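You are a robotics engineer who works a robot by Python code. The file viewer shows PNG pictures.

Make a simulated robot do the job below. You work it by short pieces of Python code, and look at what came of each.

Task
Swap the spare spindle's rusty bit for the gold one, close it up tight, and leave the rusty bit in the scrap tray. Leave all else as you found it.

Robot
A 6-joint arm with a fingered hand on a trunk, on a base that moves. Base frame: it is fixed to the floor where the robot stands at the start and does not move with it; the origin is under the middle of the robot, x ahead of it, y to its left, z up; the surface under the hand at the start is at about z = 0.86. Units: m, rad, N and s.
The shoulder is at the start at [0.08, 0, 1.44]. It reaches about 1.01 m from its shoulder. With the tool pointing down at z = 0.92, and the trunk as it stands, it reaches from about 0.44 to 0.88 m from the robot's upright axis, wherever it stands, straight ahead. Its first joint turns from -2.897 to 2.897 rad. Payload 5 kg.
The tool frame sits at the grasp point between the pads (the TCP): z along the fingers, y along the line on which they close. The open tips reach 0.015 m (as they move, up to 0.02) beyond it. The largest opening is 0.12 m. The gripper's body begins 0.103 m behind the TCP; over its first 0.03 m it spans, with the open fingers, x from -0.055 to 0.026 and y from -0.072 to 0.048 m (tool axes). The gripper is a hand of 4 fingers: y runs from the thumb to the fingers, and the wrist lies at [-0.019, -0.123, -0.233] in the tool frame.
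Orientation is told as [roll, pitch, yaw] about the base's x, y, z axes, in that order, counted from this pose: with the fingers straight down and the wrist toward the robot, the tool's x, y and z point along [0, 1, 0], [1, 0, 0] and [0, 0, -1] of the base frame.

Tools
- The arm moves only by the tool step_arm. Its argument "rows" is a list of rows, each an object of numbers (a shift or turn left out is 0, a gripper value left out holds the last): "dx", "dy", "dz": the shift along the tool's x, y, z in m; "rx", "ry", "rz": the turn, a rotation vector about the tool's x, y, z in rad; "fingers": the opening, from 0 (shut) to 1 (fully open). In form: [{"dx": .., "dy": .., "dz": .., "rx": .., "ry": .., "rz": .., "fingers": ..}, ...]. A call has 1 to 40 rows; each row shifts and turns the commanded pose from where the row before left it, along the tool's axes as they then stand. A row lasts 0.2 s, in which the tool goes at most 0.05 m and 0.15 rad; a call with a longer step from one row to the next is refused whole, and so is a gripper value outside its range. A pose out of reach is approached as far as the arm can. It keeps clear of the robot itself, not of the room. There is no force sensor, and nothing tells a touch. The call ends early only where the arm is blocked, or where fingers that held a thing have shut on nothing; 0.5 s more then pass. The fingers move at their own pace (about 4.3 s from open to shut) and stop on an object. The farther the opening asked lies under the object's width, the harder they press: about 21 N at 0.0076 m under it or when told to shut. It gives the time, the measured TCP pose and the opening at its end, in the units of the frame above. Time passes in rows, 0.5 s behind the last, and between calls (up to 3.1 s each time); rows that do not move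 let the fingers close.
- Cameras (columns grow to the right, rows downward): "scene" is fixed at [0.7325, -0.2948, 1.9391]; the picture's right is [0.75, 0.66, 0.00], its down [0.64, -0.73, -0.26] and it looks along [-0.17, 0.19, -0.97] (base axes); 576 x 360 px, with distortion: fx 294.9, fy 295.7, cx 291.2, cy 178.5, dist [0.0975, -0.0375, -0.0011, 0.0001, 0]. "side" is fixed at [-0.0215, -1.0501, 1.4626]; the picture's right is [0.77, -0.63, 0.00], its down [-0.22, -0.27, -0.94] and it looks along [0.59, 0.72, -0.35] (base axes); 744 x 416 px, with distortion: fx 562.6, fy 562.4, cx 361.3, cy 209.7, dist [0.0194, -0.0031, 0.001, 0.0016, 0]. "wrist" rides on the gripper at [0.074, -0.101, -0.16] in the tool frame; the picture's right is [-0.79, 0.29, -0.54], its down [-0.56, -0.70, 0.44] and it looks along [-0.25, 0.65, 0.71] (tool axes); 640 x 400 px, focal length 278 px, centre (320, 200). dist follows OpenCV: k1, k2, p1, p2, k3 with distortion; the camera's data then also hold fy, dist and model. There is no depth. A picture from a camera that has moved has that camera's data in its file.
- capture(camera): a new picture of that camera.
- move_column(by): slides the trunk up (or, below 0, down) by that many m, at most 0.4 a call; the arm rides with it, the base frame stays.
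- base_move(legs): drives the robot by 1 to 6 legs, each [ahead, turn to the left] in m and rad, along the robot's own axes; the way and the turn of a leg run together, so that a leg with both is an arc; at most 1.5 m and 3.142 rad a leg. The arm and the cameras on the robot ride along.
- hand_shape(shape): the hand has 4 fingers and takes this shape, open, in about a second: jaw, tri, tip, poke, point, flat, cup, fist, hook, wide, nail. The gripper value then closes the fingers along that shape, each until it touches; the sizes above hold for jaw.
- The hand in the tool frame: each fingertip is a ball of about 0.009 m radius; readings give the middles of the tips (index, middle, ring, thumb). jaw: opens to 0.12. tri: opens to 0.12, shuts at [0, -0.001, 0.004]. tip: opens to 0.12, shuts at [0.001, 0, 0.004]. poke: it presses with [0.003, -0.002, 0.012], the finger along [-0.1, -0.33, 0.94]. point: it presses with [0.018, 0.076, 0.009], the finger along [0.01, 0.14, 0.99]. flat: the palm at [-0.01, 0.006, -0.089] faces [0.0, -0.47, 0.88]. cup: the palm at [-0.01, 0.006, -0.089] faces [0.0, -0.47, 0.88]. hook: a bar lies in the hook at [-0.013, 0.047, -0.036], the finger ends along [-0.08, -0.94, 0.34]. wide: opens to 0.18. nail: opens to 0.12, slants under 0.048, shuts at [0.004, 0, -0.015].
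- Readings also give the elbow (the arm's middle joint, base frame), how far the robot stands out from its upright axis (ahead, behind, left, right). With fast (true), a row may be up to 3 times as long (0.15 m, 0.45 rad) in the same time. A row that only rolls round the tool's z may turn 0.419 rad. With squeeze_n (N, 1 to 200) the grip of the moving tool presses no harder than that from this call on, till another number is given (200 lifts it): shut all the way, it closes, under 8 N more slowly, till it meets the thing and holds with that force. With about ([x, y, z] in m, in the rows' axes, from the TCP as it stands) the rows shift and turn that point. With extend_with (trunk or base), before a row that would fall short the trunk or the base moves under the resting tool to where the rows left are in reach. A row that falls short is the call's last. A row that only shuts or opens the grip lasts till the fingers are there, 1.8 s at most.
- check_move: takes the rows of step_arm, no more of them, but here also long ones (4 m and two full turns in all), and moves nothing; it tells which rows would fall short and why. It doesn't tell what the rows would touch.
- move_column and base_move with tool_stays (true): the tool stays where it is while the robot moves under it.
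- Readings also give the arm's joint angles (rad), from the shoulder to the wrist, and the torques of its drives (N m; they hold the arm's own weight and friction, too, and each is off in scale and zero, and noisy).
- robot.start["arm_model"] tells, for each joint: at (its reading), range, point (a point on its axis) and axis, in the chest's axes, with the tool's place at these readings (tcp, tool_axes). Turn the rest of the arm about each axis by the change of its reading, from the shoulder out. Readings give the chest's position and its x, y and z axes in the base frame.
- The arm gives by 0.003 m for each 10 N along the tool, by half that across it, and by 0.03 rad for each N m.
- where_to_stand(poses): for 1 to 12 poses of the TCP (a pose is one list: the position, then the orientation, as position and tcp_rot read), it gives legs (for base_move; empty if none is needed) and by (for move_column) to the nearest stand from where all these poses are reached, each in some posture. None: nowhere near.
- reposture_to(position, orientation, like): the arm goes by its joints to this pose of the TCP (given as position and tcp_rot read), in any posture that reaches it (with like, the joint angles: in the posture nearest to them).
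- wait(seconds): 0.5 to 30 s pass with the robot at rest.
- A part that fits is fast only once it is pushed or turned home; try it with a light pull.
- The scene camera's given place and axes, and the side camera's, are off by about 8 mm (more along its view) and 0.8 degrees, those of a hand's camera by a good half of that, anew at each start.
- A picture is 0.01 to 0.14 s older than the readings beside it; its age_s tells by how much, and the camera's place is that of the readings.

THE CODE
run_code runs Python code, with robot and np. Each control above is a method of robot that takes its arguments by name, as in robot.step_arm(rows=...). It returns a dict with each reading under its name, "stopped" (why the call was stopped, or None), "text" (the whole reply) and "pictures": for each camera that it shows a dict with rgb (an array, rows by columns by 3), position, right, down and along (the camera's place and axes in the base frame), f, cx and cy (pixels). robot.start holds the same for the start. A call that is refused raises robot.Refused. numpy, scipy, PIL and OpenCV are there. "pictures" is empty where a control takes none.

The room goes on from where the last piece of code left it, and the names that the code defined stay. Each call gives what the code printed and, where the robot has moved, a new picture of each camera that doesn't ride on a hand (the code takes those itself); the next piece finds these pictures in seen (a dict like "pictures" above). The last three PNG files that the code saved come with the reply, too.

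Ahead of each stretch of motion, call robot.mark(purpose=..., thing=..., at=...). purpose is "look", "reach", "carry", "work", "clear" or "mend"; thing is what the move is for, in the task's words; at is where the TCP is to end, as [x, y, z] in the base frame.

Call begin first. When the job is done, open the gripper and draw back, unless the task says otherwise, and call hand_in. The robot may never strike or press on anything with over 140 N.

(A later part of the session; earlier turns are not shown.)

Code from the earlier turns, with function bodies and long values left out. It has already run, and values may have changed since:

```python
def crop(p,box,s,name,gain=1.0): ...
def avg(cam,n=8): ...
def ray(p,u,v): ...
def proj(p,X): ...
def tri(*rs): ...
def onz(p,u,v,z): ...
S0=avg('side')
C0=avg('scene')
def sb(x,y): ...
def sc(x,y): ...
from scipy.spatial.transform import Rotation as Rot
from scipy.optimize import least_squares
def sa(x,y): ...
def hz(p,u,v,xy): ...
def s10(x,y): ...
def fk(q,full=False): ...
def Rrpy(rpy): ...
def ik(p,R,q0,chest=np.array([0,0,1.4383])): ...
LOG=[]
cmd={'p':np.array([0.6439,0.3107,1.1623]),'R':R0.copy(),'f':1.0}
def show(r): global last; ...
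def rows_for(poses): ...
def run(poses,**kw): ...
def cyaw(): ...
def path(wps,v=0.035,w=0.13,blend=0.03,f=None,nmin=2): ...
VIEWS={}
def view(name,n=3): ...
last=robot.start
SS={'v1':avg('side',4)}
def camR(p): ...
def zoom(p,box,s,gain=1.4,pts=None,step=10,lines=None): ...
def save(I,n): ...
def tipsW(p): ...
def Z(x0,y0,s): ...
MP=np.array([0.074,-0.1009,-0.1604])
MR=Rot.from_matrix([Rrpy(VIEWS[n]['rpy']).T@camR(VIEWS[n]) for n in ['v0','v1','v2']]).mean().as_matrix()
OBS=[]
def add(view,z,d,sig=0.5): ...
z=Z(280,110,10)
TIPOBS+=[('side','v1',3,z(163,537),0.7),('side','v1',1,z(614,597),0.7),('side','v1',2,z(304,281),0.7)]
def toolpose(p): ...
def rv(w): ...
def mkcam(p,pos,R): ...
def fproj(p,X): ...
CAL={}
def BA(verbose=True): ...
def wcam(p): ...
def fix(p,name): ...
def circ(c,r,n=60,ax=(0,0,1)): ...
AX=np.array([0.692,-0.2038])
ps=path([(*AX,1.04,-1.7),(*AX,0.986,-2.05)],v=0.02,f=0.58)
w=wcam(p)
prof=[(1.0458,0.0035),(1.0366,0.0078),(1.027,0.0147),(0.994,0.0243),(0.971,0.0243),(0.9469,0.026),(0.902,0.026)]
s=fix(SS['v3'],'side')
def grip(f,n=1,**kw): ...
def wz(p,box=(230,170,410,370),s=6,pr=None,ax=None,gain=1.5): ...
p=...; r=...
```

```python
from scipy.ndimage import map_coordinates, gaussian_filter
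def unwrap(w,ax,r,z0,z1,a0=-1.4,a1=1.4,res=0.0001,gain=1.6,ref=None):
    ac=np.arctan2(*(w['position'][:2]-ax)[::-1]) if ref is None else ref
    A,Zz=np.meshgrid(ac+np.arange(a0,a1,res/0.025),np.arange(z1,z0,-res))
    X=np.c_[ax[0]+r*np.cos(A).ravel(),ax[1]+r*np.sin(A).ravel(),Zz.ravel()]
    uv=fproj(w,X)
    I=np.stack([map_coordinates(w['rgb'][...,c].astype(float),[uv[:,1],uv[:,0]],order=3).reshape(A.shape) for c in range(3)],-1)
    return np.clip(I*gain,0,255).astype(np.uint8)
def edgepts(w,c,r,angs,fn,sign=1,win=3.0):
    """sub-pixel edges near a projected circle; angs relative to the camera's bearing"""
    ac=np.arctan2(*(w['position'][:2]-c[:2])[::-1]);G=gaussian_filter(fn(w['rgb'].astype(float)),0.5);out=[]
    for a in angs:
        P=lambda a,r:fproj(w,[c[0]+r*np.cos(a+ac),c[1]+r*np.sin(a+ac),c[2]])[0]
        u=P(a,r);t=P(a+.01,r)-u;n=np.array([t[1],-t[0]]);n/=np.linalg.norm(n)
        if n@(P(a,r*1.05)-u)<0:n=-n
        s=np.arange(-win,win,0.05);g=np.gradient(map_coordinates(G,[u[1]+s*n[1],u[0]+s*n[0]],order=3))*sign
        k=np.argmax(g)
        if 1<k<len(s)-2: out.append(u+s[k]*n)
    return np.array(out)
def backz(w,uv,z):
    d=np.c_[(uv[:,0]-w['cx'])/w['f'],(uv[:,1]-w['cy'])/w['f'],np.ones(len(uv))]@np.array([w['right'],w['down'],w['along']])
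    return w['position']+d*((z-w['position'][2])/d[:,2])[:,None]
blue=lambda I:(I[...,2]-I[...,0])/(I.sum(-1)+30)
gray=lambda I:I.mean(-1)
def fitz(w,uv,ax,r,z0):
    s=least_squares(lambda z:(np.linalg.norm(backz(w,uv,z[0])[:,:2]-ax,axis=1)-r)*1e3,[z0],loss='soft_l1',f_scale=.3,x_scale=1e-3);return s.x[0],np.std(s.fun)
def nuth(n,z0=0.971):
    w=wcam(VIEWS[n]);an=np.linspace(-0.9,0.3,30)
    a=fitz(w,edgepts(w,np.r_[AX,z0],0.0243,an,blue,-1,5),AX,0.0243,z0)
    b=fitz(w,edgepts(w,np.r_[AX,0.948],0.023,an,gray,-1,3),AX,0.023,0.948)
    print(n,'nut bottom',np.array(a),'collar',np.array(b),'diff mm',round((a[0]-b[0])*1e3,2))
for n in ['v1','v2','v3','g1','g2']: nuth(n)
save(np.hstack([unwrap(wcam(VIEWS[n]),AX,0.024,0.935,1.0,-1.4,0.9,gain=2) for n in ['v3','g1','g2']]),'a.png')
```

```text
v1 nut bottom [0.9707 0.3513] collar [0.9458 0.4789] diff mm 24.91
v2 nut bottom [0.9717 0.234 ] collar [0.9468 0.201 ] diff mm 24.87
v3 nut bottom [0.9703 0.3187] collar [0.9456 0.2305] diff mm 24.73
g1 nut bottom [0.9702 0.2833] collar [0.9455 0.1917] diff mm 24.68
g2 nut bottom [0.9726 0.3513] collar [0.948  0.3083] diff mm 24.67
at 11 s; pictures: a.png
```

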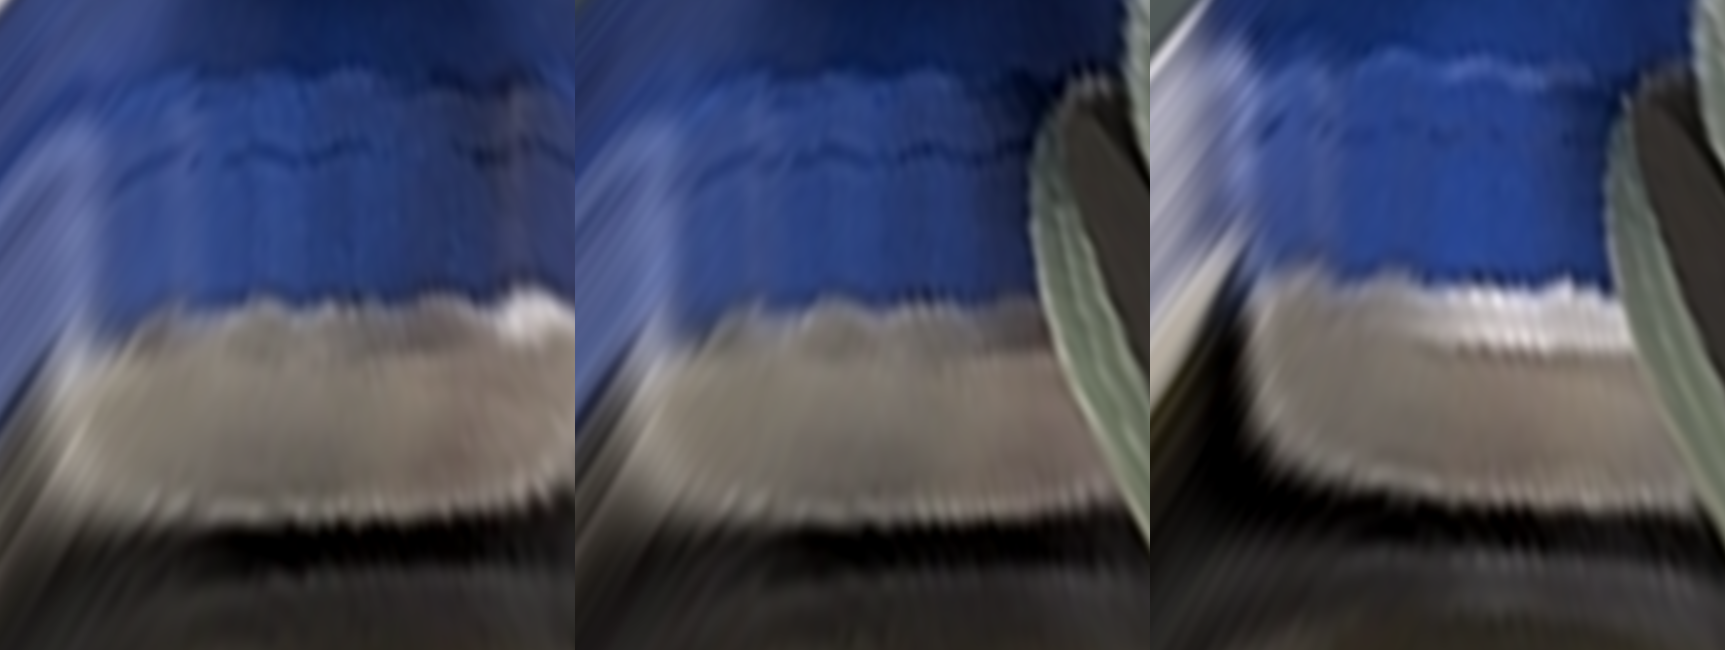

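```python
AC=AX+np.array([-0.0002,-0.0003])
ps=path([(*AC,0.9872,1.3)],w=0.145)
print(robot.check_move(rows=rows_for(ps)[0])['text'])
r=run(ps)
p=view('g3');print(toolpose(p)[0]);SS['g3']=avg('side',4)
nuth('g3',0.972)
save(np.hstack([wz(VIEWS[n],(260,190,380,330),7,prof) for n in ['g2','g3']]),'a.png')
save(np.hstack([unwrap(wcam(VIEWS[n]),AX,0.024,0.935,1.0,-1.4,0.9,gain=2) for n in ['g1','g2','g3']]),'b.png')
save(np.hstack([zoom(s,(335,200,405,290),10,1.7) for s in [S0,SS['g3']]]),'c.png')
```

```text
every row is in reach
fingertips at the last pose, as now bent (base frame): [[0.688, -0.173, 0.982], [0.711, -0.178, 0.982], [0.722, -0.217, 1.065], [0.685, -0.234, 0.984]]
t 15.0 stopped None pos [0.6913, -0.2042, 0.9888] rot [-0.004, -0.003, 1.307] w 0.0417
  cmd [ 0.6918 -0.2041  0.9872] [0.  0.  1.3] err mm [-0.5 -0.1  1.6]
  tips [[0.0121, 0.0278, 0.0042], [-0.0109, 0.0287, 0.0054], [-0.0327, -0.0047, -0.0785], [0.0008, -0.0319, 0.0033]]
  q [0.503, 0.881, 0.0, 0.831, 0.653, -1.824, -1.679] tau [-1.27, 24.5, -0.93, 7.6, 1.68, 0.26, -0.05] chest [-0.0017, -0.0001, 1.439]
[ 0.6923 -0.2041  0.9873]
g3 nut bottom [0.9719 0.5853] collar [0.9465 0.4209] diff mm 25.39
at 15 s; pictures: scene, side, a.png, b.png, c.png
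```

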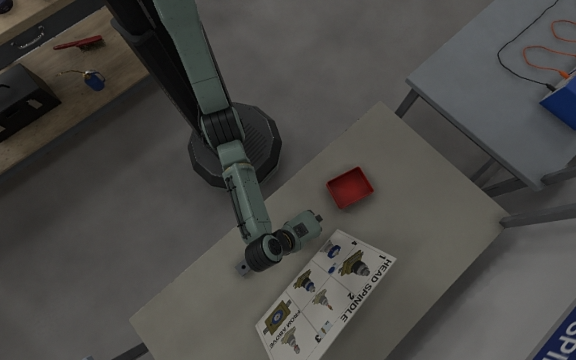

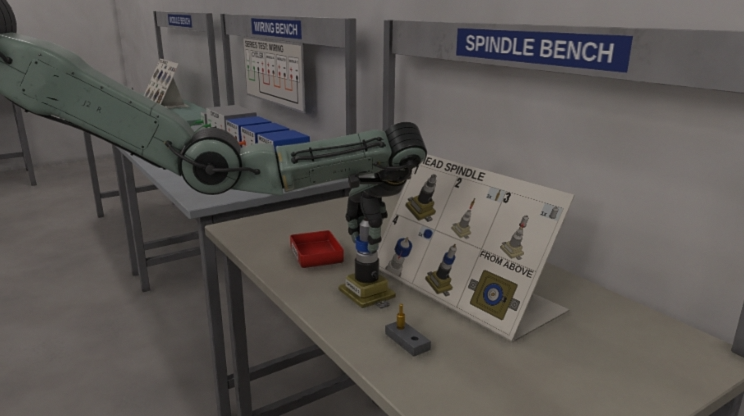

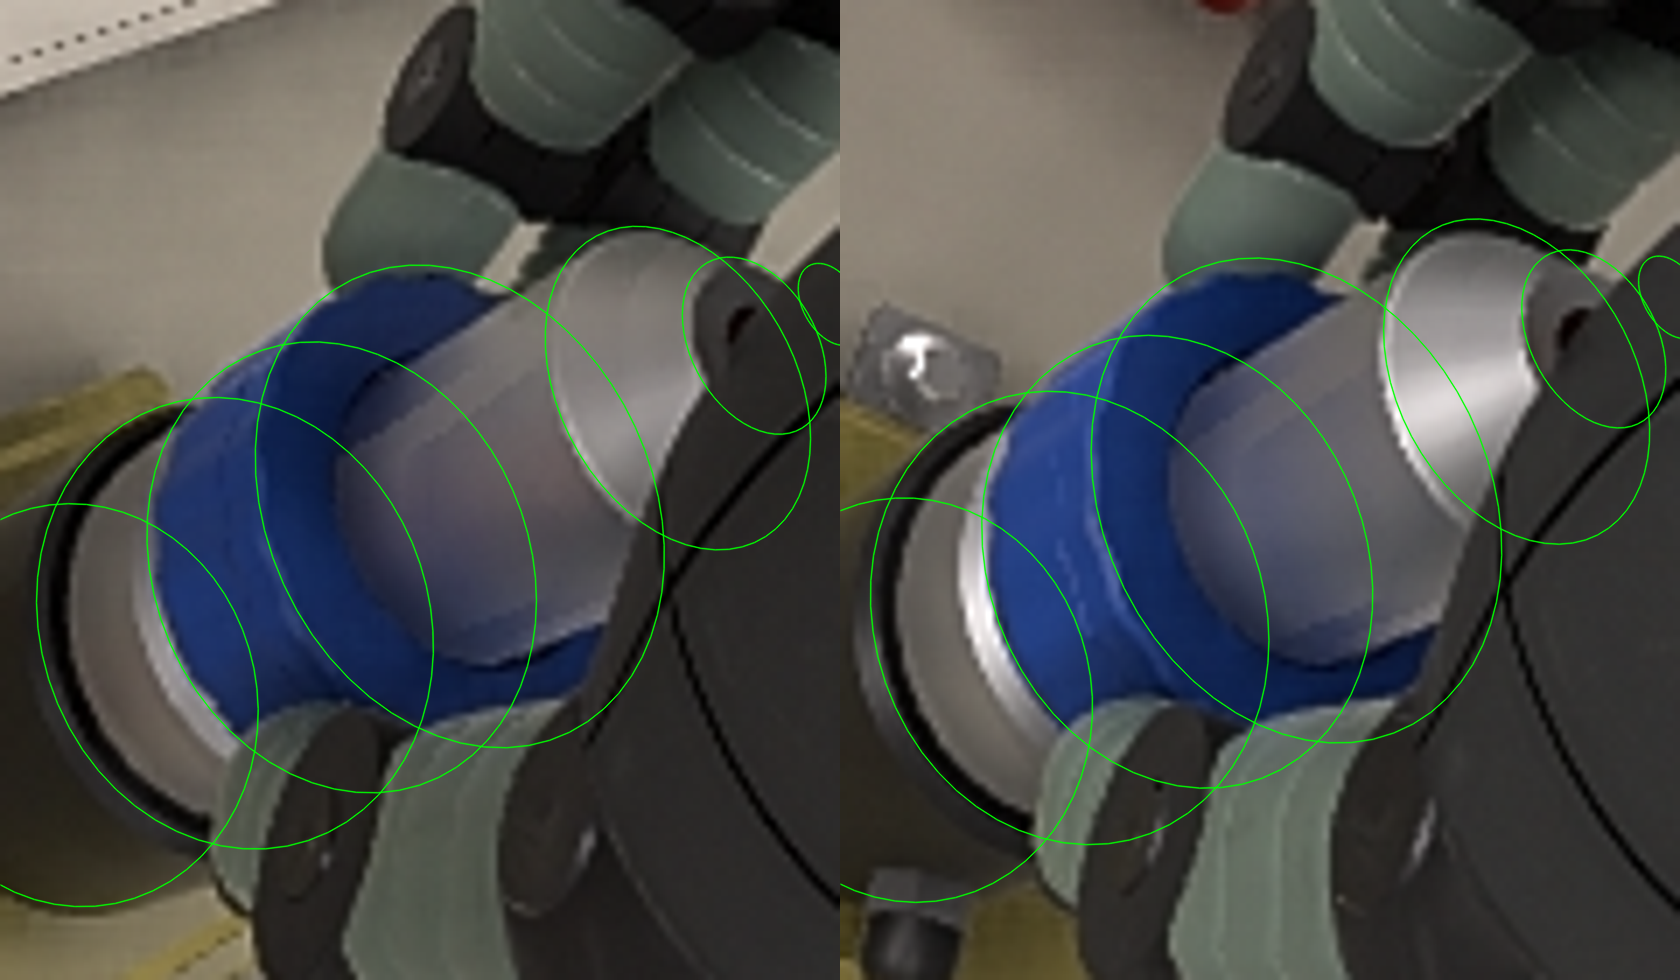

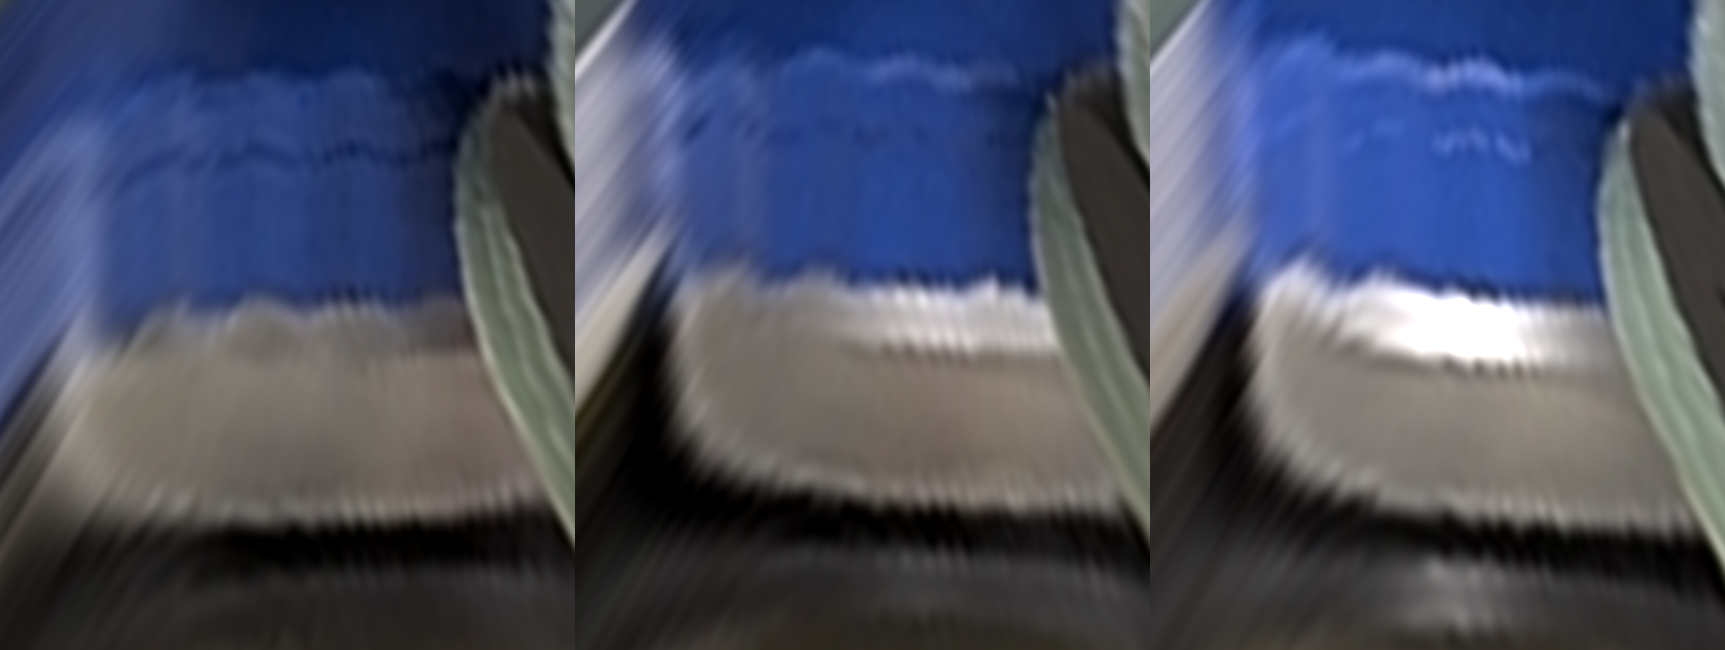

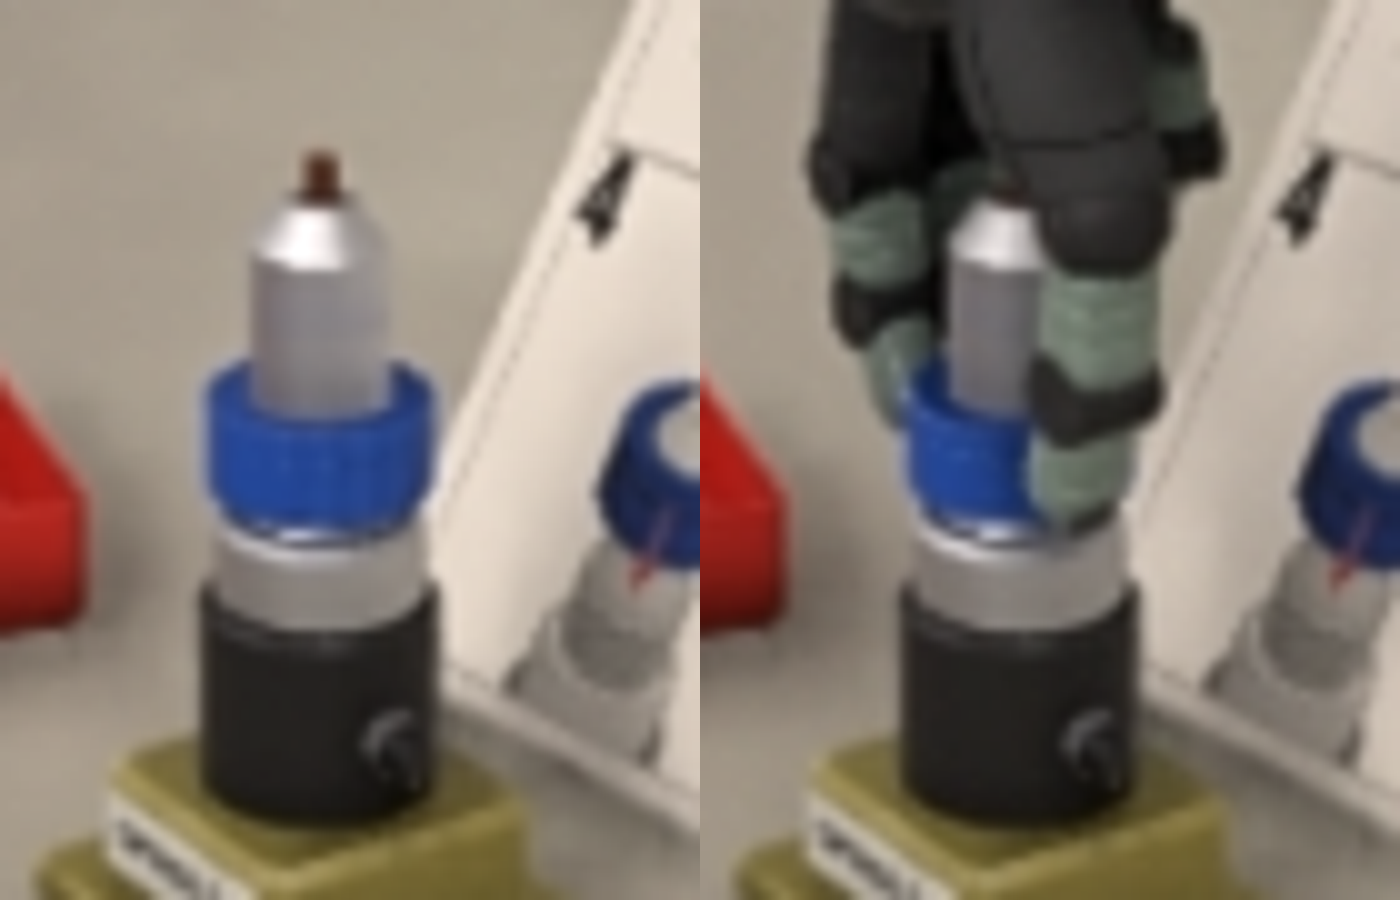

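```python
r=run(path([(*AC,0.9902,1.3)],nmin=2))
p=view('g4');print(toolpose(p)[0]);SS['g4']=avg('side',4)
nuth('g4',0.973)
save(np.hstack([wz(VIEWS[n],(260,190,380,330),7) for n in ['g3','g4']]),'a.png')
save(np.hstack([zoom(s,(335,200,405,290),10,1.7) for s in [SS['g3'],SS['g4']]]),'c.png')
```

```text
t 15.7 stopped None pos [0.6911, -0.2041, 0.9893] rot [-0.003, -0.003, 1.307] w 0.0416
  cmd [ 0.6918 -0.2041  0.9902] [0.  0.  1.3] err mm [-0.7  0.  -0.9]
  tips [[0.0121, 0.0278, 0.0042], [-0.0109, 0.0287, 0.0054], [-0.0327, -0.0047, -0.0785], [0.0008, -0.0319, 0.0033]]
  q [0.503, 0.88, 0.0, 0.84, 0.653, -1.829, -1.674] tau [-1.44, 27.87, -1.22, 10.07, 2.36, 0.11, 0.08] chest [0.0, 0.0002, 1.4394]
[ 0.6901 -0.2049  0.9891]
g4 nut bottom [0.9692 0.3827] collar [0.9438 0.195 ] diff mm 25.41
at 16 s; pictures: scene, side, a.png, c.png
```

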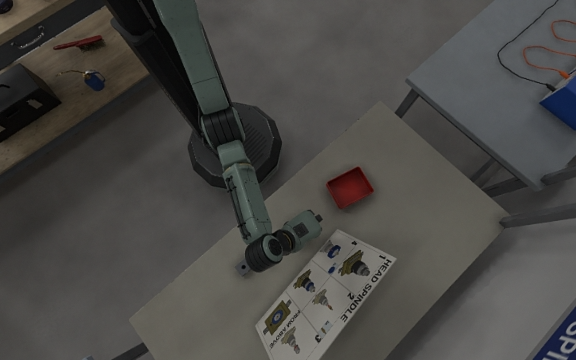

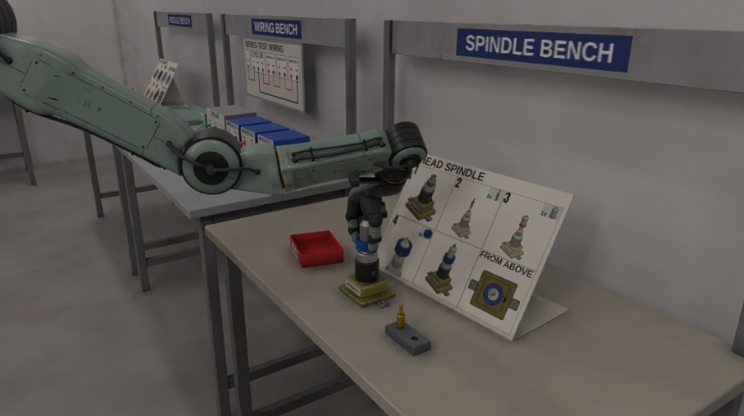

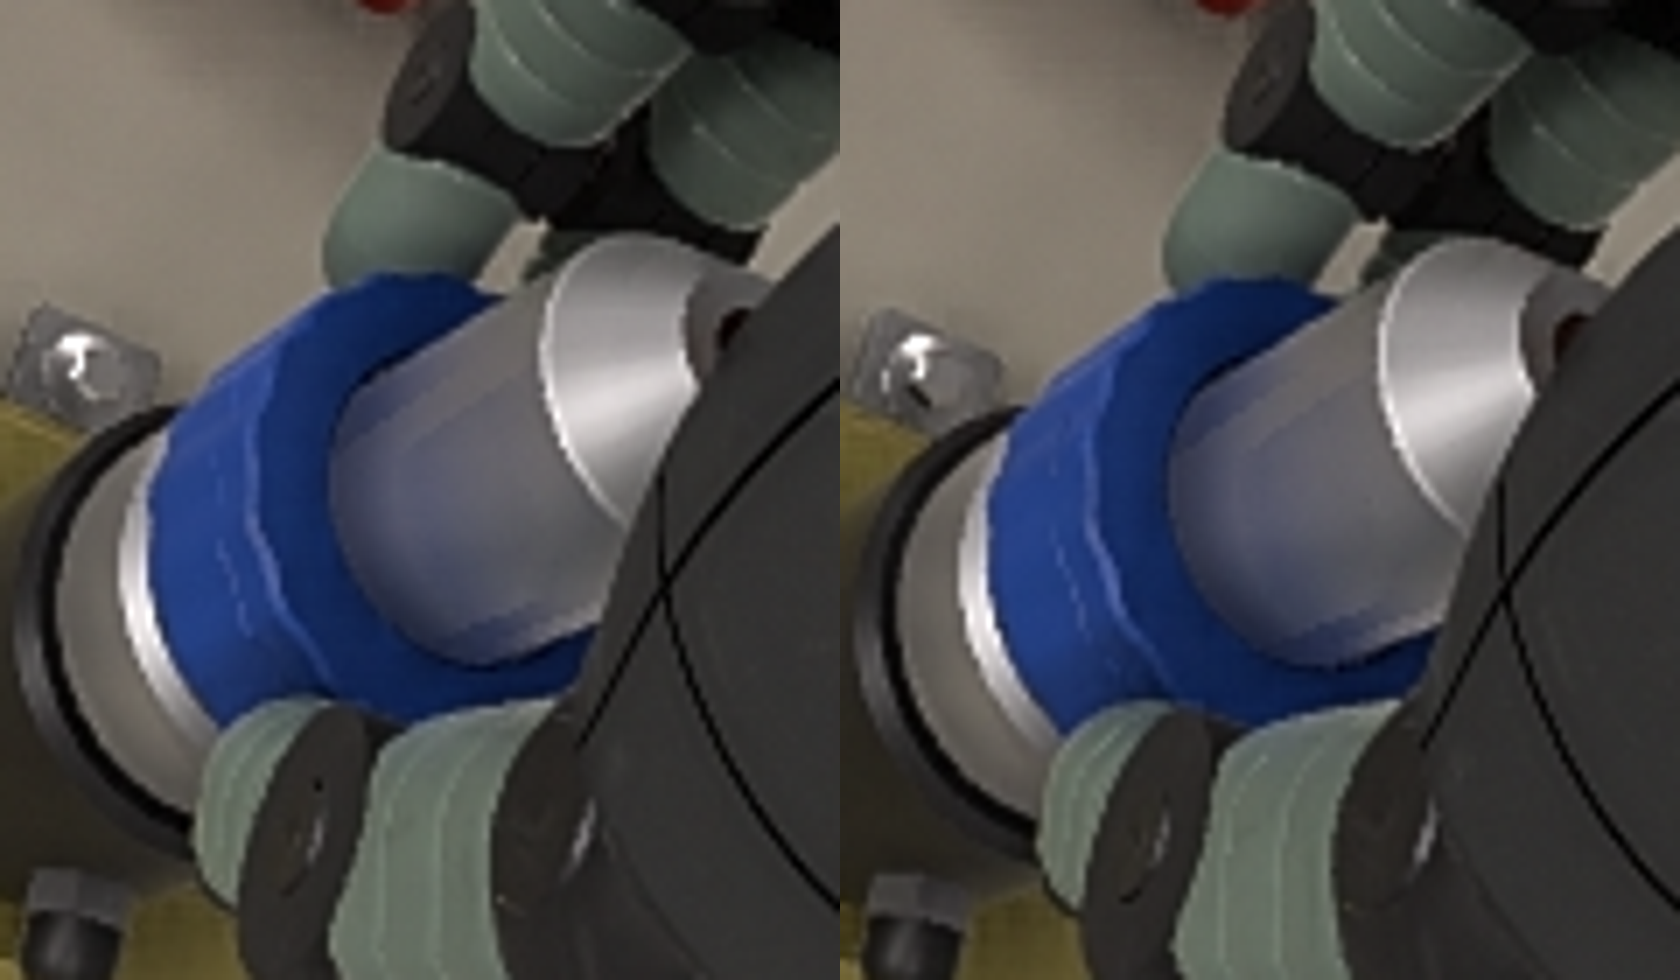

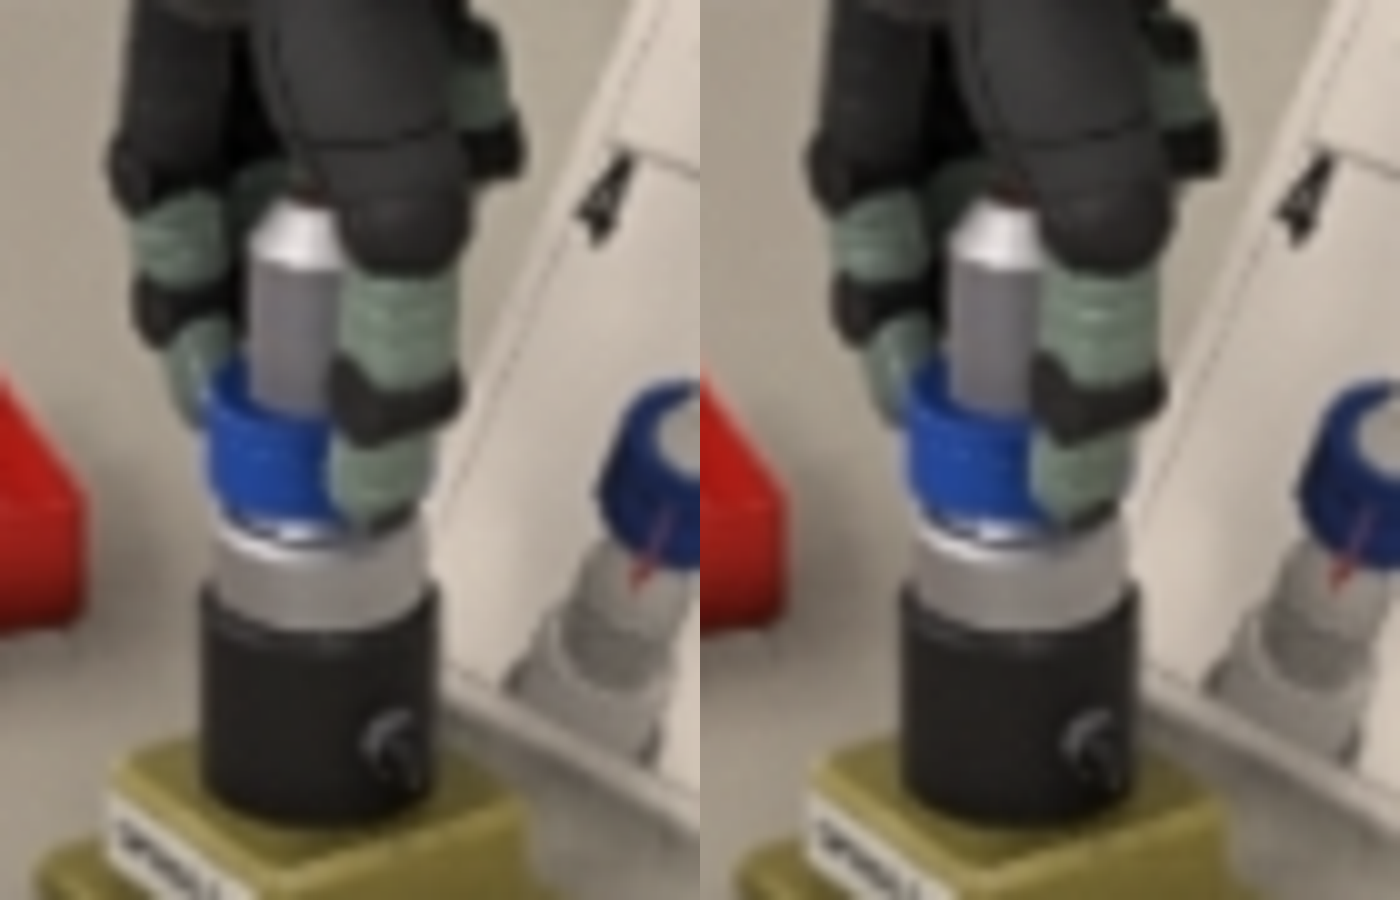

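```python
def roll(p,y0,y1,w=0.28,f=None):
    n=int(np.ceil(abs(y1-y0)/w+1));sp=np.ones(n);sp[0]=sp[-1]=0.5
    return [(np.array(p,float),Rrpy([0,0,y0+(y1-y0)*u]),f) for u in np.cumsum(sp)/sp.sum()]
def helix(z0,z1,y0,y1,w=0.145,f=None,pull=0.0,c=None):
    c=AC if c is None else c
    n=int(np.ceil(abs(y1-y0)/w+1));sp=np.ones(n);sp[0]=sp[-1]=0.5;U=np.cumsum(sp)/sp.sum()
    return [(np.r_[c,z0+(z1-z0)*u+pull*np.clip((k-(n-5))/4,0,1)],Rrpy([0,0,y0+(y1-y0)*u]),f) for k,u in enumerate(U)]
TURN=3.35
def unscrew(z,name):
    global TURN
    P=np.r_[AC,z]
    run([(P,cmd['R'],0.40),(P,cmd['R'],0.54)]+roll(P,cyaw(),-2.05)+[(P,Rrpy([0,0,-2.05]),0.30)])
    view(name+'a');nuth(name+'a',z-0.015)
    if not 0.038<last['width']<0.05: print('check width');return
    run(helix(z,z+0.001,-2.05,1.3,pull=0.0025));TURN+=3.35
    view(name+'b');nuth(name+'b',z-0.014);SS[name]=avg('side',4)
    save(np.hstack([wz(VIEWS[n],(260,190,380,330),7) for n in [name+'a',name+'b']]),'a.png')
    save(np.hstack([zoom(s,(335,200,405,290),10,1.7) for s in [SS['g3'],SS[name]]]),'c.png')
unscrew(0.987,'u2')
```

```text
t 21.3 stopped None pos [0.6913, -0.2025, 0.988] rot [0.002, -0.005, -2.049] w 0.0431
  cmd [ 0.6918 -0.2041  0.987 ] [ 0.    0.   -2.05] err mm [-0.5  1.6  1. ]
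  tips [[0.0106, 0.0297, 0.0051], [-0.011, 0.0287, 0.0038], [-0.0329, -0.0078, -0.0726], [0.0003, -0.0309, 0.0033]]
  q [0.129, 0.791, 0.0, 1.009, -0.663, -1.962, 1.712] tau [1.07, 24.67, -1.2, 8.51, -1.62, -0.2, 0.13] chest [-0.0008, 0.0006, 1.439]
u2a nut bottom [0.9717 0.2261] collar [0.9466 0.2774] diff mm 25.08
t 26.7 stopped None pos [0.6934, -0.204, 0.989] rot [-0.003, -0.004, 1.305] w 0.0415
  cmd [ 0.6918 -0.2041  0.9905] [0.  0.  1.3] err mm [ 1.6  0.1 -1.5]
  tips [[0.0106, 0.0297, 0.0051], [-0.012, 0.0292, 0.0047], [-0.0324, -0.0051, -0.0778], [0.0, -0.0316, 0.003]]
  q [0.503, 0.887, 0.0, 0.827, 0.654, -1.822, -1.676] tau [-1.09, 25.7, -1.49, 8.62, 1.9, -1.0, 0.19] chest [0.0015, -0.0013, 1.4407]
u2b nut bottom [0.9726 0.8128] collar [0.9466 0.6181] diff mm 26.09
at 27 s; pictures: scene, side, a.png, c.png
```

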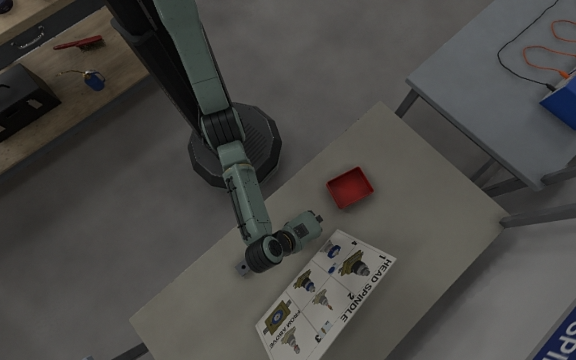

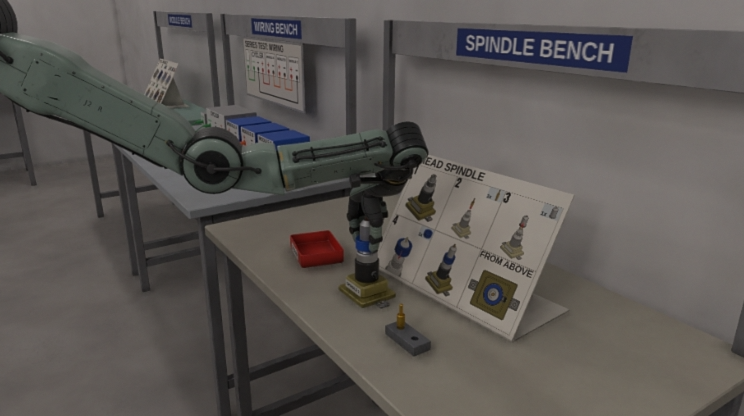

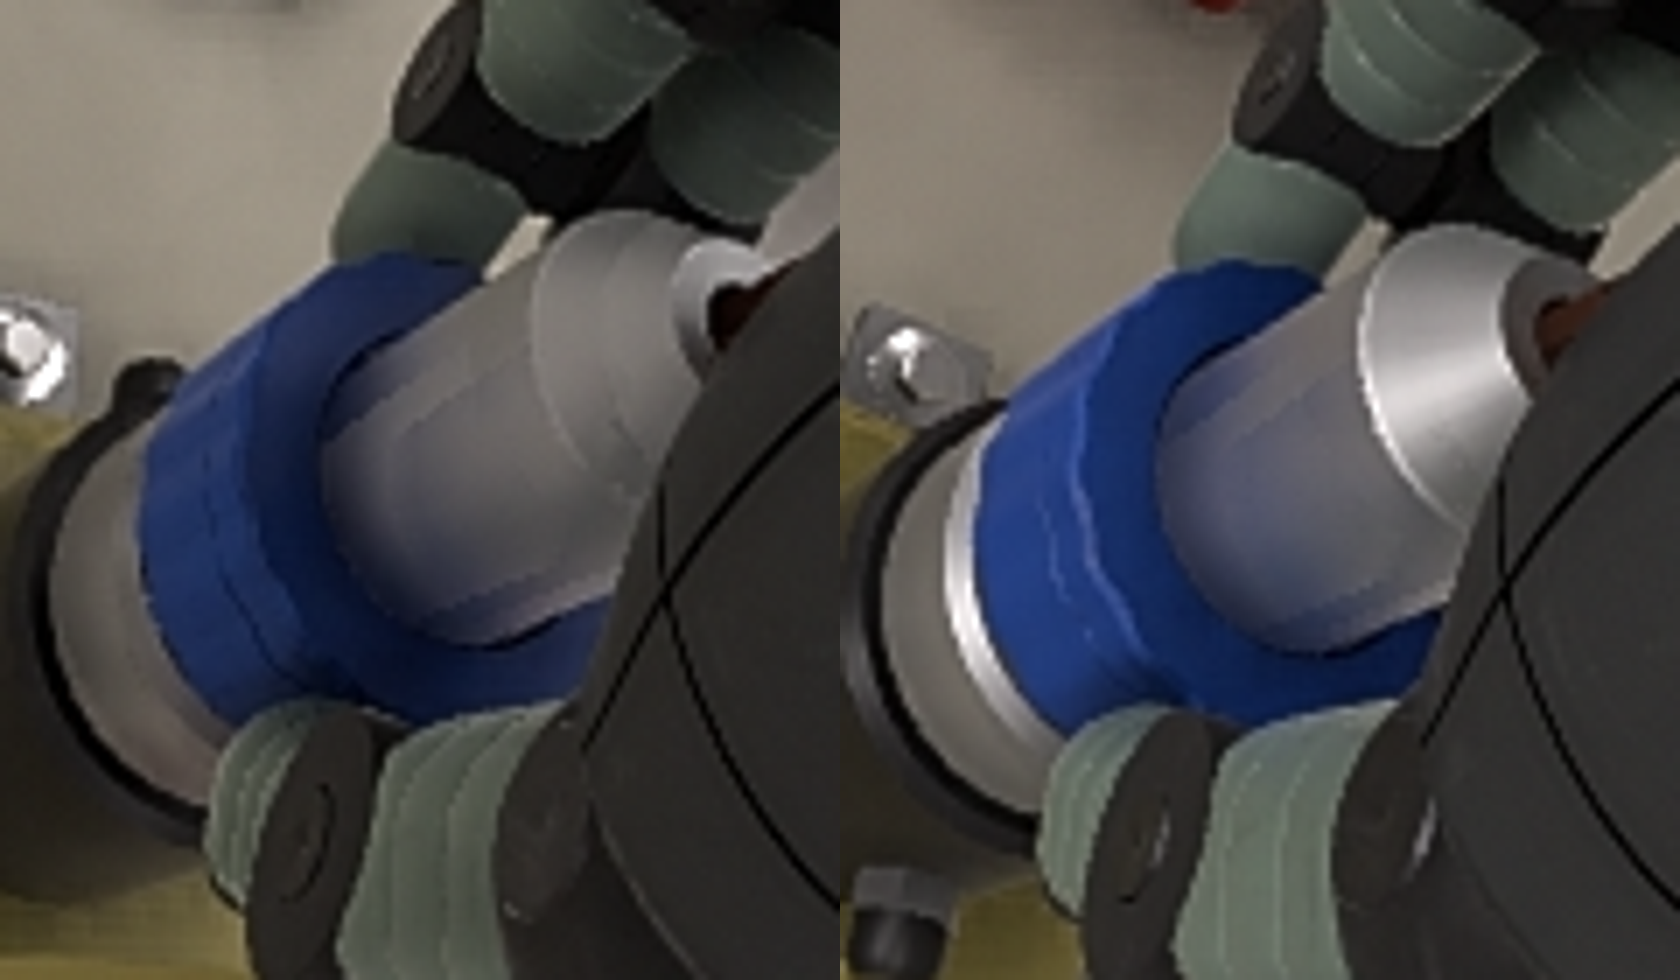

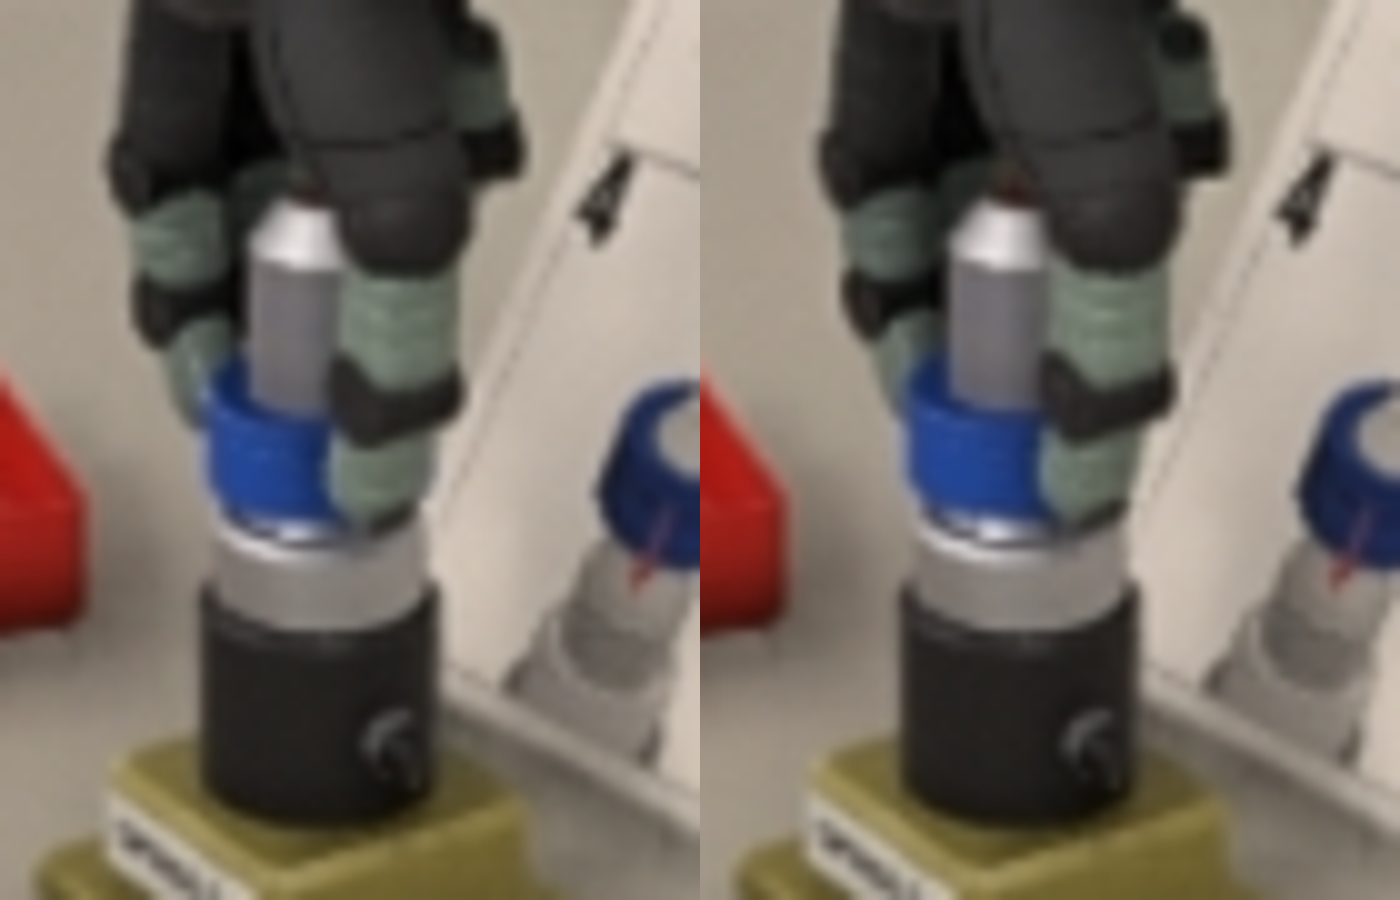

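```python
for l in LOG: print(l['time_s'],l['robot x, y, heading'],l['chest position'],l['chest axes'][2],l['trunk travel left (down, up)'])
print(LOG[-1]['text'])
for i in range(4):
    c=robot.capture(camera='wrist');print(toolpose(c['pictures']['wrist'])[0],c.keys())
for n in VIEWS: print(n,toolpose(VIEWS[n])[0],VIEWS[n]['tcp'],VIEWS[n]['cmd'][0])
print(robot.check_move(rows=[{'dx':0.0}])['text']);print(tipsW(VIEWS['u2b']))
```

```text
0.9 [-0.0022, -0.0013, 0.002] [0.0002, -0.0001, 1.4383] [0.0, 0.0001, 1.0] [-0.719, 0.121]
3.8 [-0.0022, -0.0013, 0.002] [0.0001, -0.0001, 1.4383] [0.0, 0.0001, 1.0] [-0.719, 0.121]
5.5 [-0.0022, -0.0013, 0.002] [0.0001, -0.0002, 1.4383] [0.0, 0.0001, 1.0] [-0.719, 0.121]
7.2 [-0.0022, -0.0013, 0.002] [0.0001, -0.0004, 1.4383] [0.0, -0.0001, 1.0] [-0.719, 0.121]
8.9 [-0.0022, -0.0013, 0.002] [0.0001, -0.0004, 1.4384] [0.0, -0.0001, 1.0] [-0.719, 0.121]
11.2 [-0.0022, -0.0013, 0.002] [0.0003, -0.0001, 1.4383] [0.0001, 0.0002, 1.0] [-0.719, 0.121]
15.0 [-0.0022, -0.0013, 0.002] [-0.0017, -0.0001, 1.439] [-0.0005, -0.0002, 1.0] [-0.719, 0.121]
15.7 [-0.0022, -0.0013, 0.002] [0.0, 0.0002, 1.4394] [0.0001, -0.0003, 1.0] [-0.719, 0.121]
21.3 [-0.0022, -0.0013, 0.002] [-0.0008, 0.0006, 1.439] [0.0001, 0.0, 1.0] [-0.719, 0.121]
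26.7 [-0.0022, -0.0013, 0.002] [0.0015, -0.0013, 1.4407] [0.0004, -0.0006, 1.0] [-0.719, 0.121]
time_s: 26.7
position: [0.6934, -0.204, 0.989]
tcp_rot: [-0.003, -0.004, 1.305]
width: 0.0415
shape: tri
fingertips: [[0.0106, 0.0297, 0.0051], [-0.012, 0.0292, 0.0047], [-0.0324, -0.0051, -0.0778], [0.0, -0.0316, 0.003]]
joint angles: [0.503, 0.887, 0.0, 0.827, 0.654, -1.822, -1.676]
joint torques: [-1.09, 25.7, -1.49, 8.62, 1.9, -1.0, 0.19]
elbow: [0.3792, -0.1632, 1.2119]
joints allow a turn about the tool's z of: [3.84, -0.349]
trunk travel left (down, up): [-0.719, 0.121]
robot x, y, heading: [-0.0022, -0.0013, 0.002]
stands out: [0.757, 0.296, 0.338, 0.394]
chest position: [0.0015, -0.0013, 1.4407]
chest axes: [[1.0, 0.0001, -0.0004], [-0.0001, 1.0, 0.0006], [0.0004, -0.0006, 1.0]]
[ 0.6936 -0.2056  0.9895] dict_keys(['stopped', 'text', 'taken', 'pictures'])
[ 0.6936 -0.2056  0.9895] dict_keys(['stopped', 'text', 'taken', 'pictures'])
[ 0.6936 -0.2056  0.9895] dict_keys(['stopped', 'text', 'taken', 'pictures'])
[ 0.6936 -0.2056  0.9895] dict_keys(['stopped', 'text', 'taken', 'pictures'])
v0 [0.6432 0.3098 1.1637] [0.644  0.3109 1.1627] [0.6439 0.3107 1.1623]
v0t [0.6432 0.3097 1.1638] [0.6439 0.3109 1.1628] [0.6439 0.3107 1.1623]
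v1 [ 0.6759 -0.0594  1.1304] [ 0.6755 -0.0598  1.1302] [ 0.675 -0.06   1.13 ]
v2 [ 0.6899 -0.2032  1.0668] [ 0.6896 -0.2026  1.0669] [ 0.69  -0.204  1.065]
v3 [ 0.6926 -0.2036  0.9883] [ 0.6918 -0.2035  0.9871] [ 0.692  -0.2038  0.986 ]
g1 [ 0.6924 -0.2035  0.9877] [ 0.6912 -0.2037  0.9873] [ 0.692  -0.2038  0.986 ]
g2 [ 0.6923 -0.2031  0.9881] [ 0.6934 -0.2029  0.9886] [ 0.692  -0.2038  0.9864]
g3 [ 0.6923 -0.2041  0.9873] [ 0.6913 -0.2042  0.9888] [ 0.6918 -0.2041  0.9872]
g4 [ 0.6901 -0.2049  0.9891] [ 0.6911 -0.2041  0.9893] [ 0.6918 -0.2041  0.9902]
u2a [ 0.691  -0.2038  0.9866] [ 0.6913 -0.2025  0.988 ] [ 0.6918 -0.2041  0.987 ]
u2b [ 0.6936 -0.2056  0.9895] [ 0.6934 -0.204   0.989 ] [ 0.6918 -0.2041  0.9905]
every row is in reach
fingertips at the last pose, as now bent (base frame): [[0.689, -0.172, 0.985], [0.711, -0.179, 0.985], [0.722, -0.217, 1.068], [0.683, -0.234, 0.987]]
[[ 0.691  -0.1725  0.984 ]
 [ 0.7127 -0.179   0.9845]
 [ 0.723  -0.2177  1.0669]
 [ 0.6851 -0.2345  0.9859]]
at 27 s; pictures: scene, side
```

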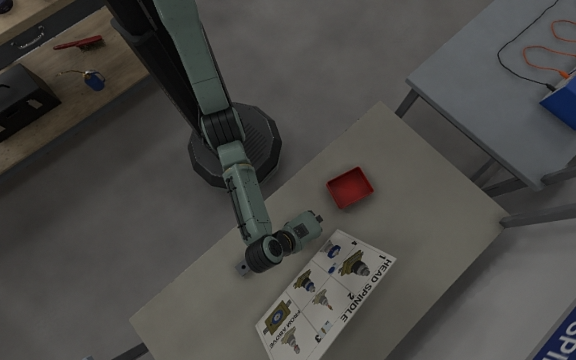

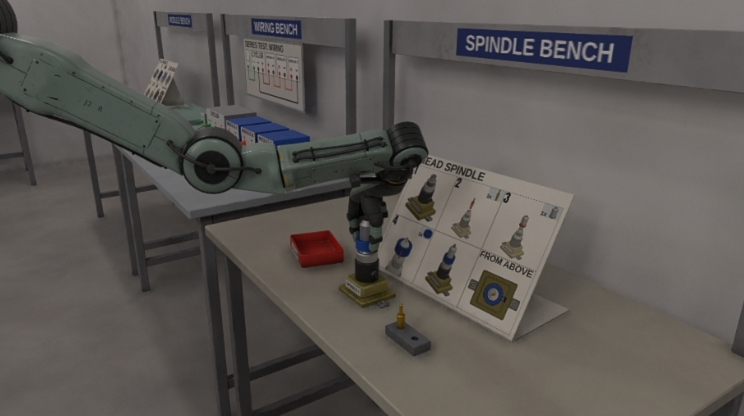

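```python
unscrew(0.9878,'u3')
```

```text
t 32.4 stopped None pos [0.6905, -0.2023, 0.987] rot [0.0, -0.005, -2.049] w 0.0409
  cmd [ 0.6918 -0.2041  0.9878] [ 0.    0.   -2.05] err mm [-1.3  1.8 -0.8]
  tips [[0.0119, 0.029, 0.0054], [-0.0112, 0.0288, 0.004], [-0.0326, -0.0083, -0.0721], [0.0, -0.0308, 0.0027]]
  q [0.129, 0.791, 0.0, 1.007, -0.663, -1.962, 1.71] tau [0.57, 24.3, -1.67, 8.37, -1.39, -0.2, 0.06] chest [0.0008, 0.0002, 1.4394]
u3a nut bottom [0.9714 0.19  ] collar [0.9459 0.2932] diff mm 25.49
t 37.7 stopped None pos [0.6924, -0.2043, 0.989] rot [0.0, -0.005, 1.302] w 0.0416
  cmd [ 0.6918 -0.2041  0.9913] [0.  0.  1.3] err mm [ 0.6 -0.2 -2.3]
  tips [[0.0112, 0.0291, 0.004], [-0.0113, 0.0293, 0.0053], [-0.0331, -0.0071, -0.0761], [0.0013, -0.0325, 0.0036]]
  q [0.503, 0.885, 0.0, 0.827, 0.654, -1.822, -1.674] tau [-0.5, 25.93, -0.69, 8.93, 1.9, -1.2, 0.28] chest [-0.0001, -0.0001, 1.4394]
u3b nut bottom [0.9703 0.6612] collar [0.9445 0.287 ] diff mm 25.85
at 38 s; pictures: scene, side, a.png, c.png
```

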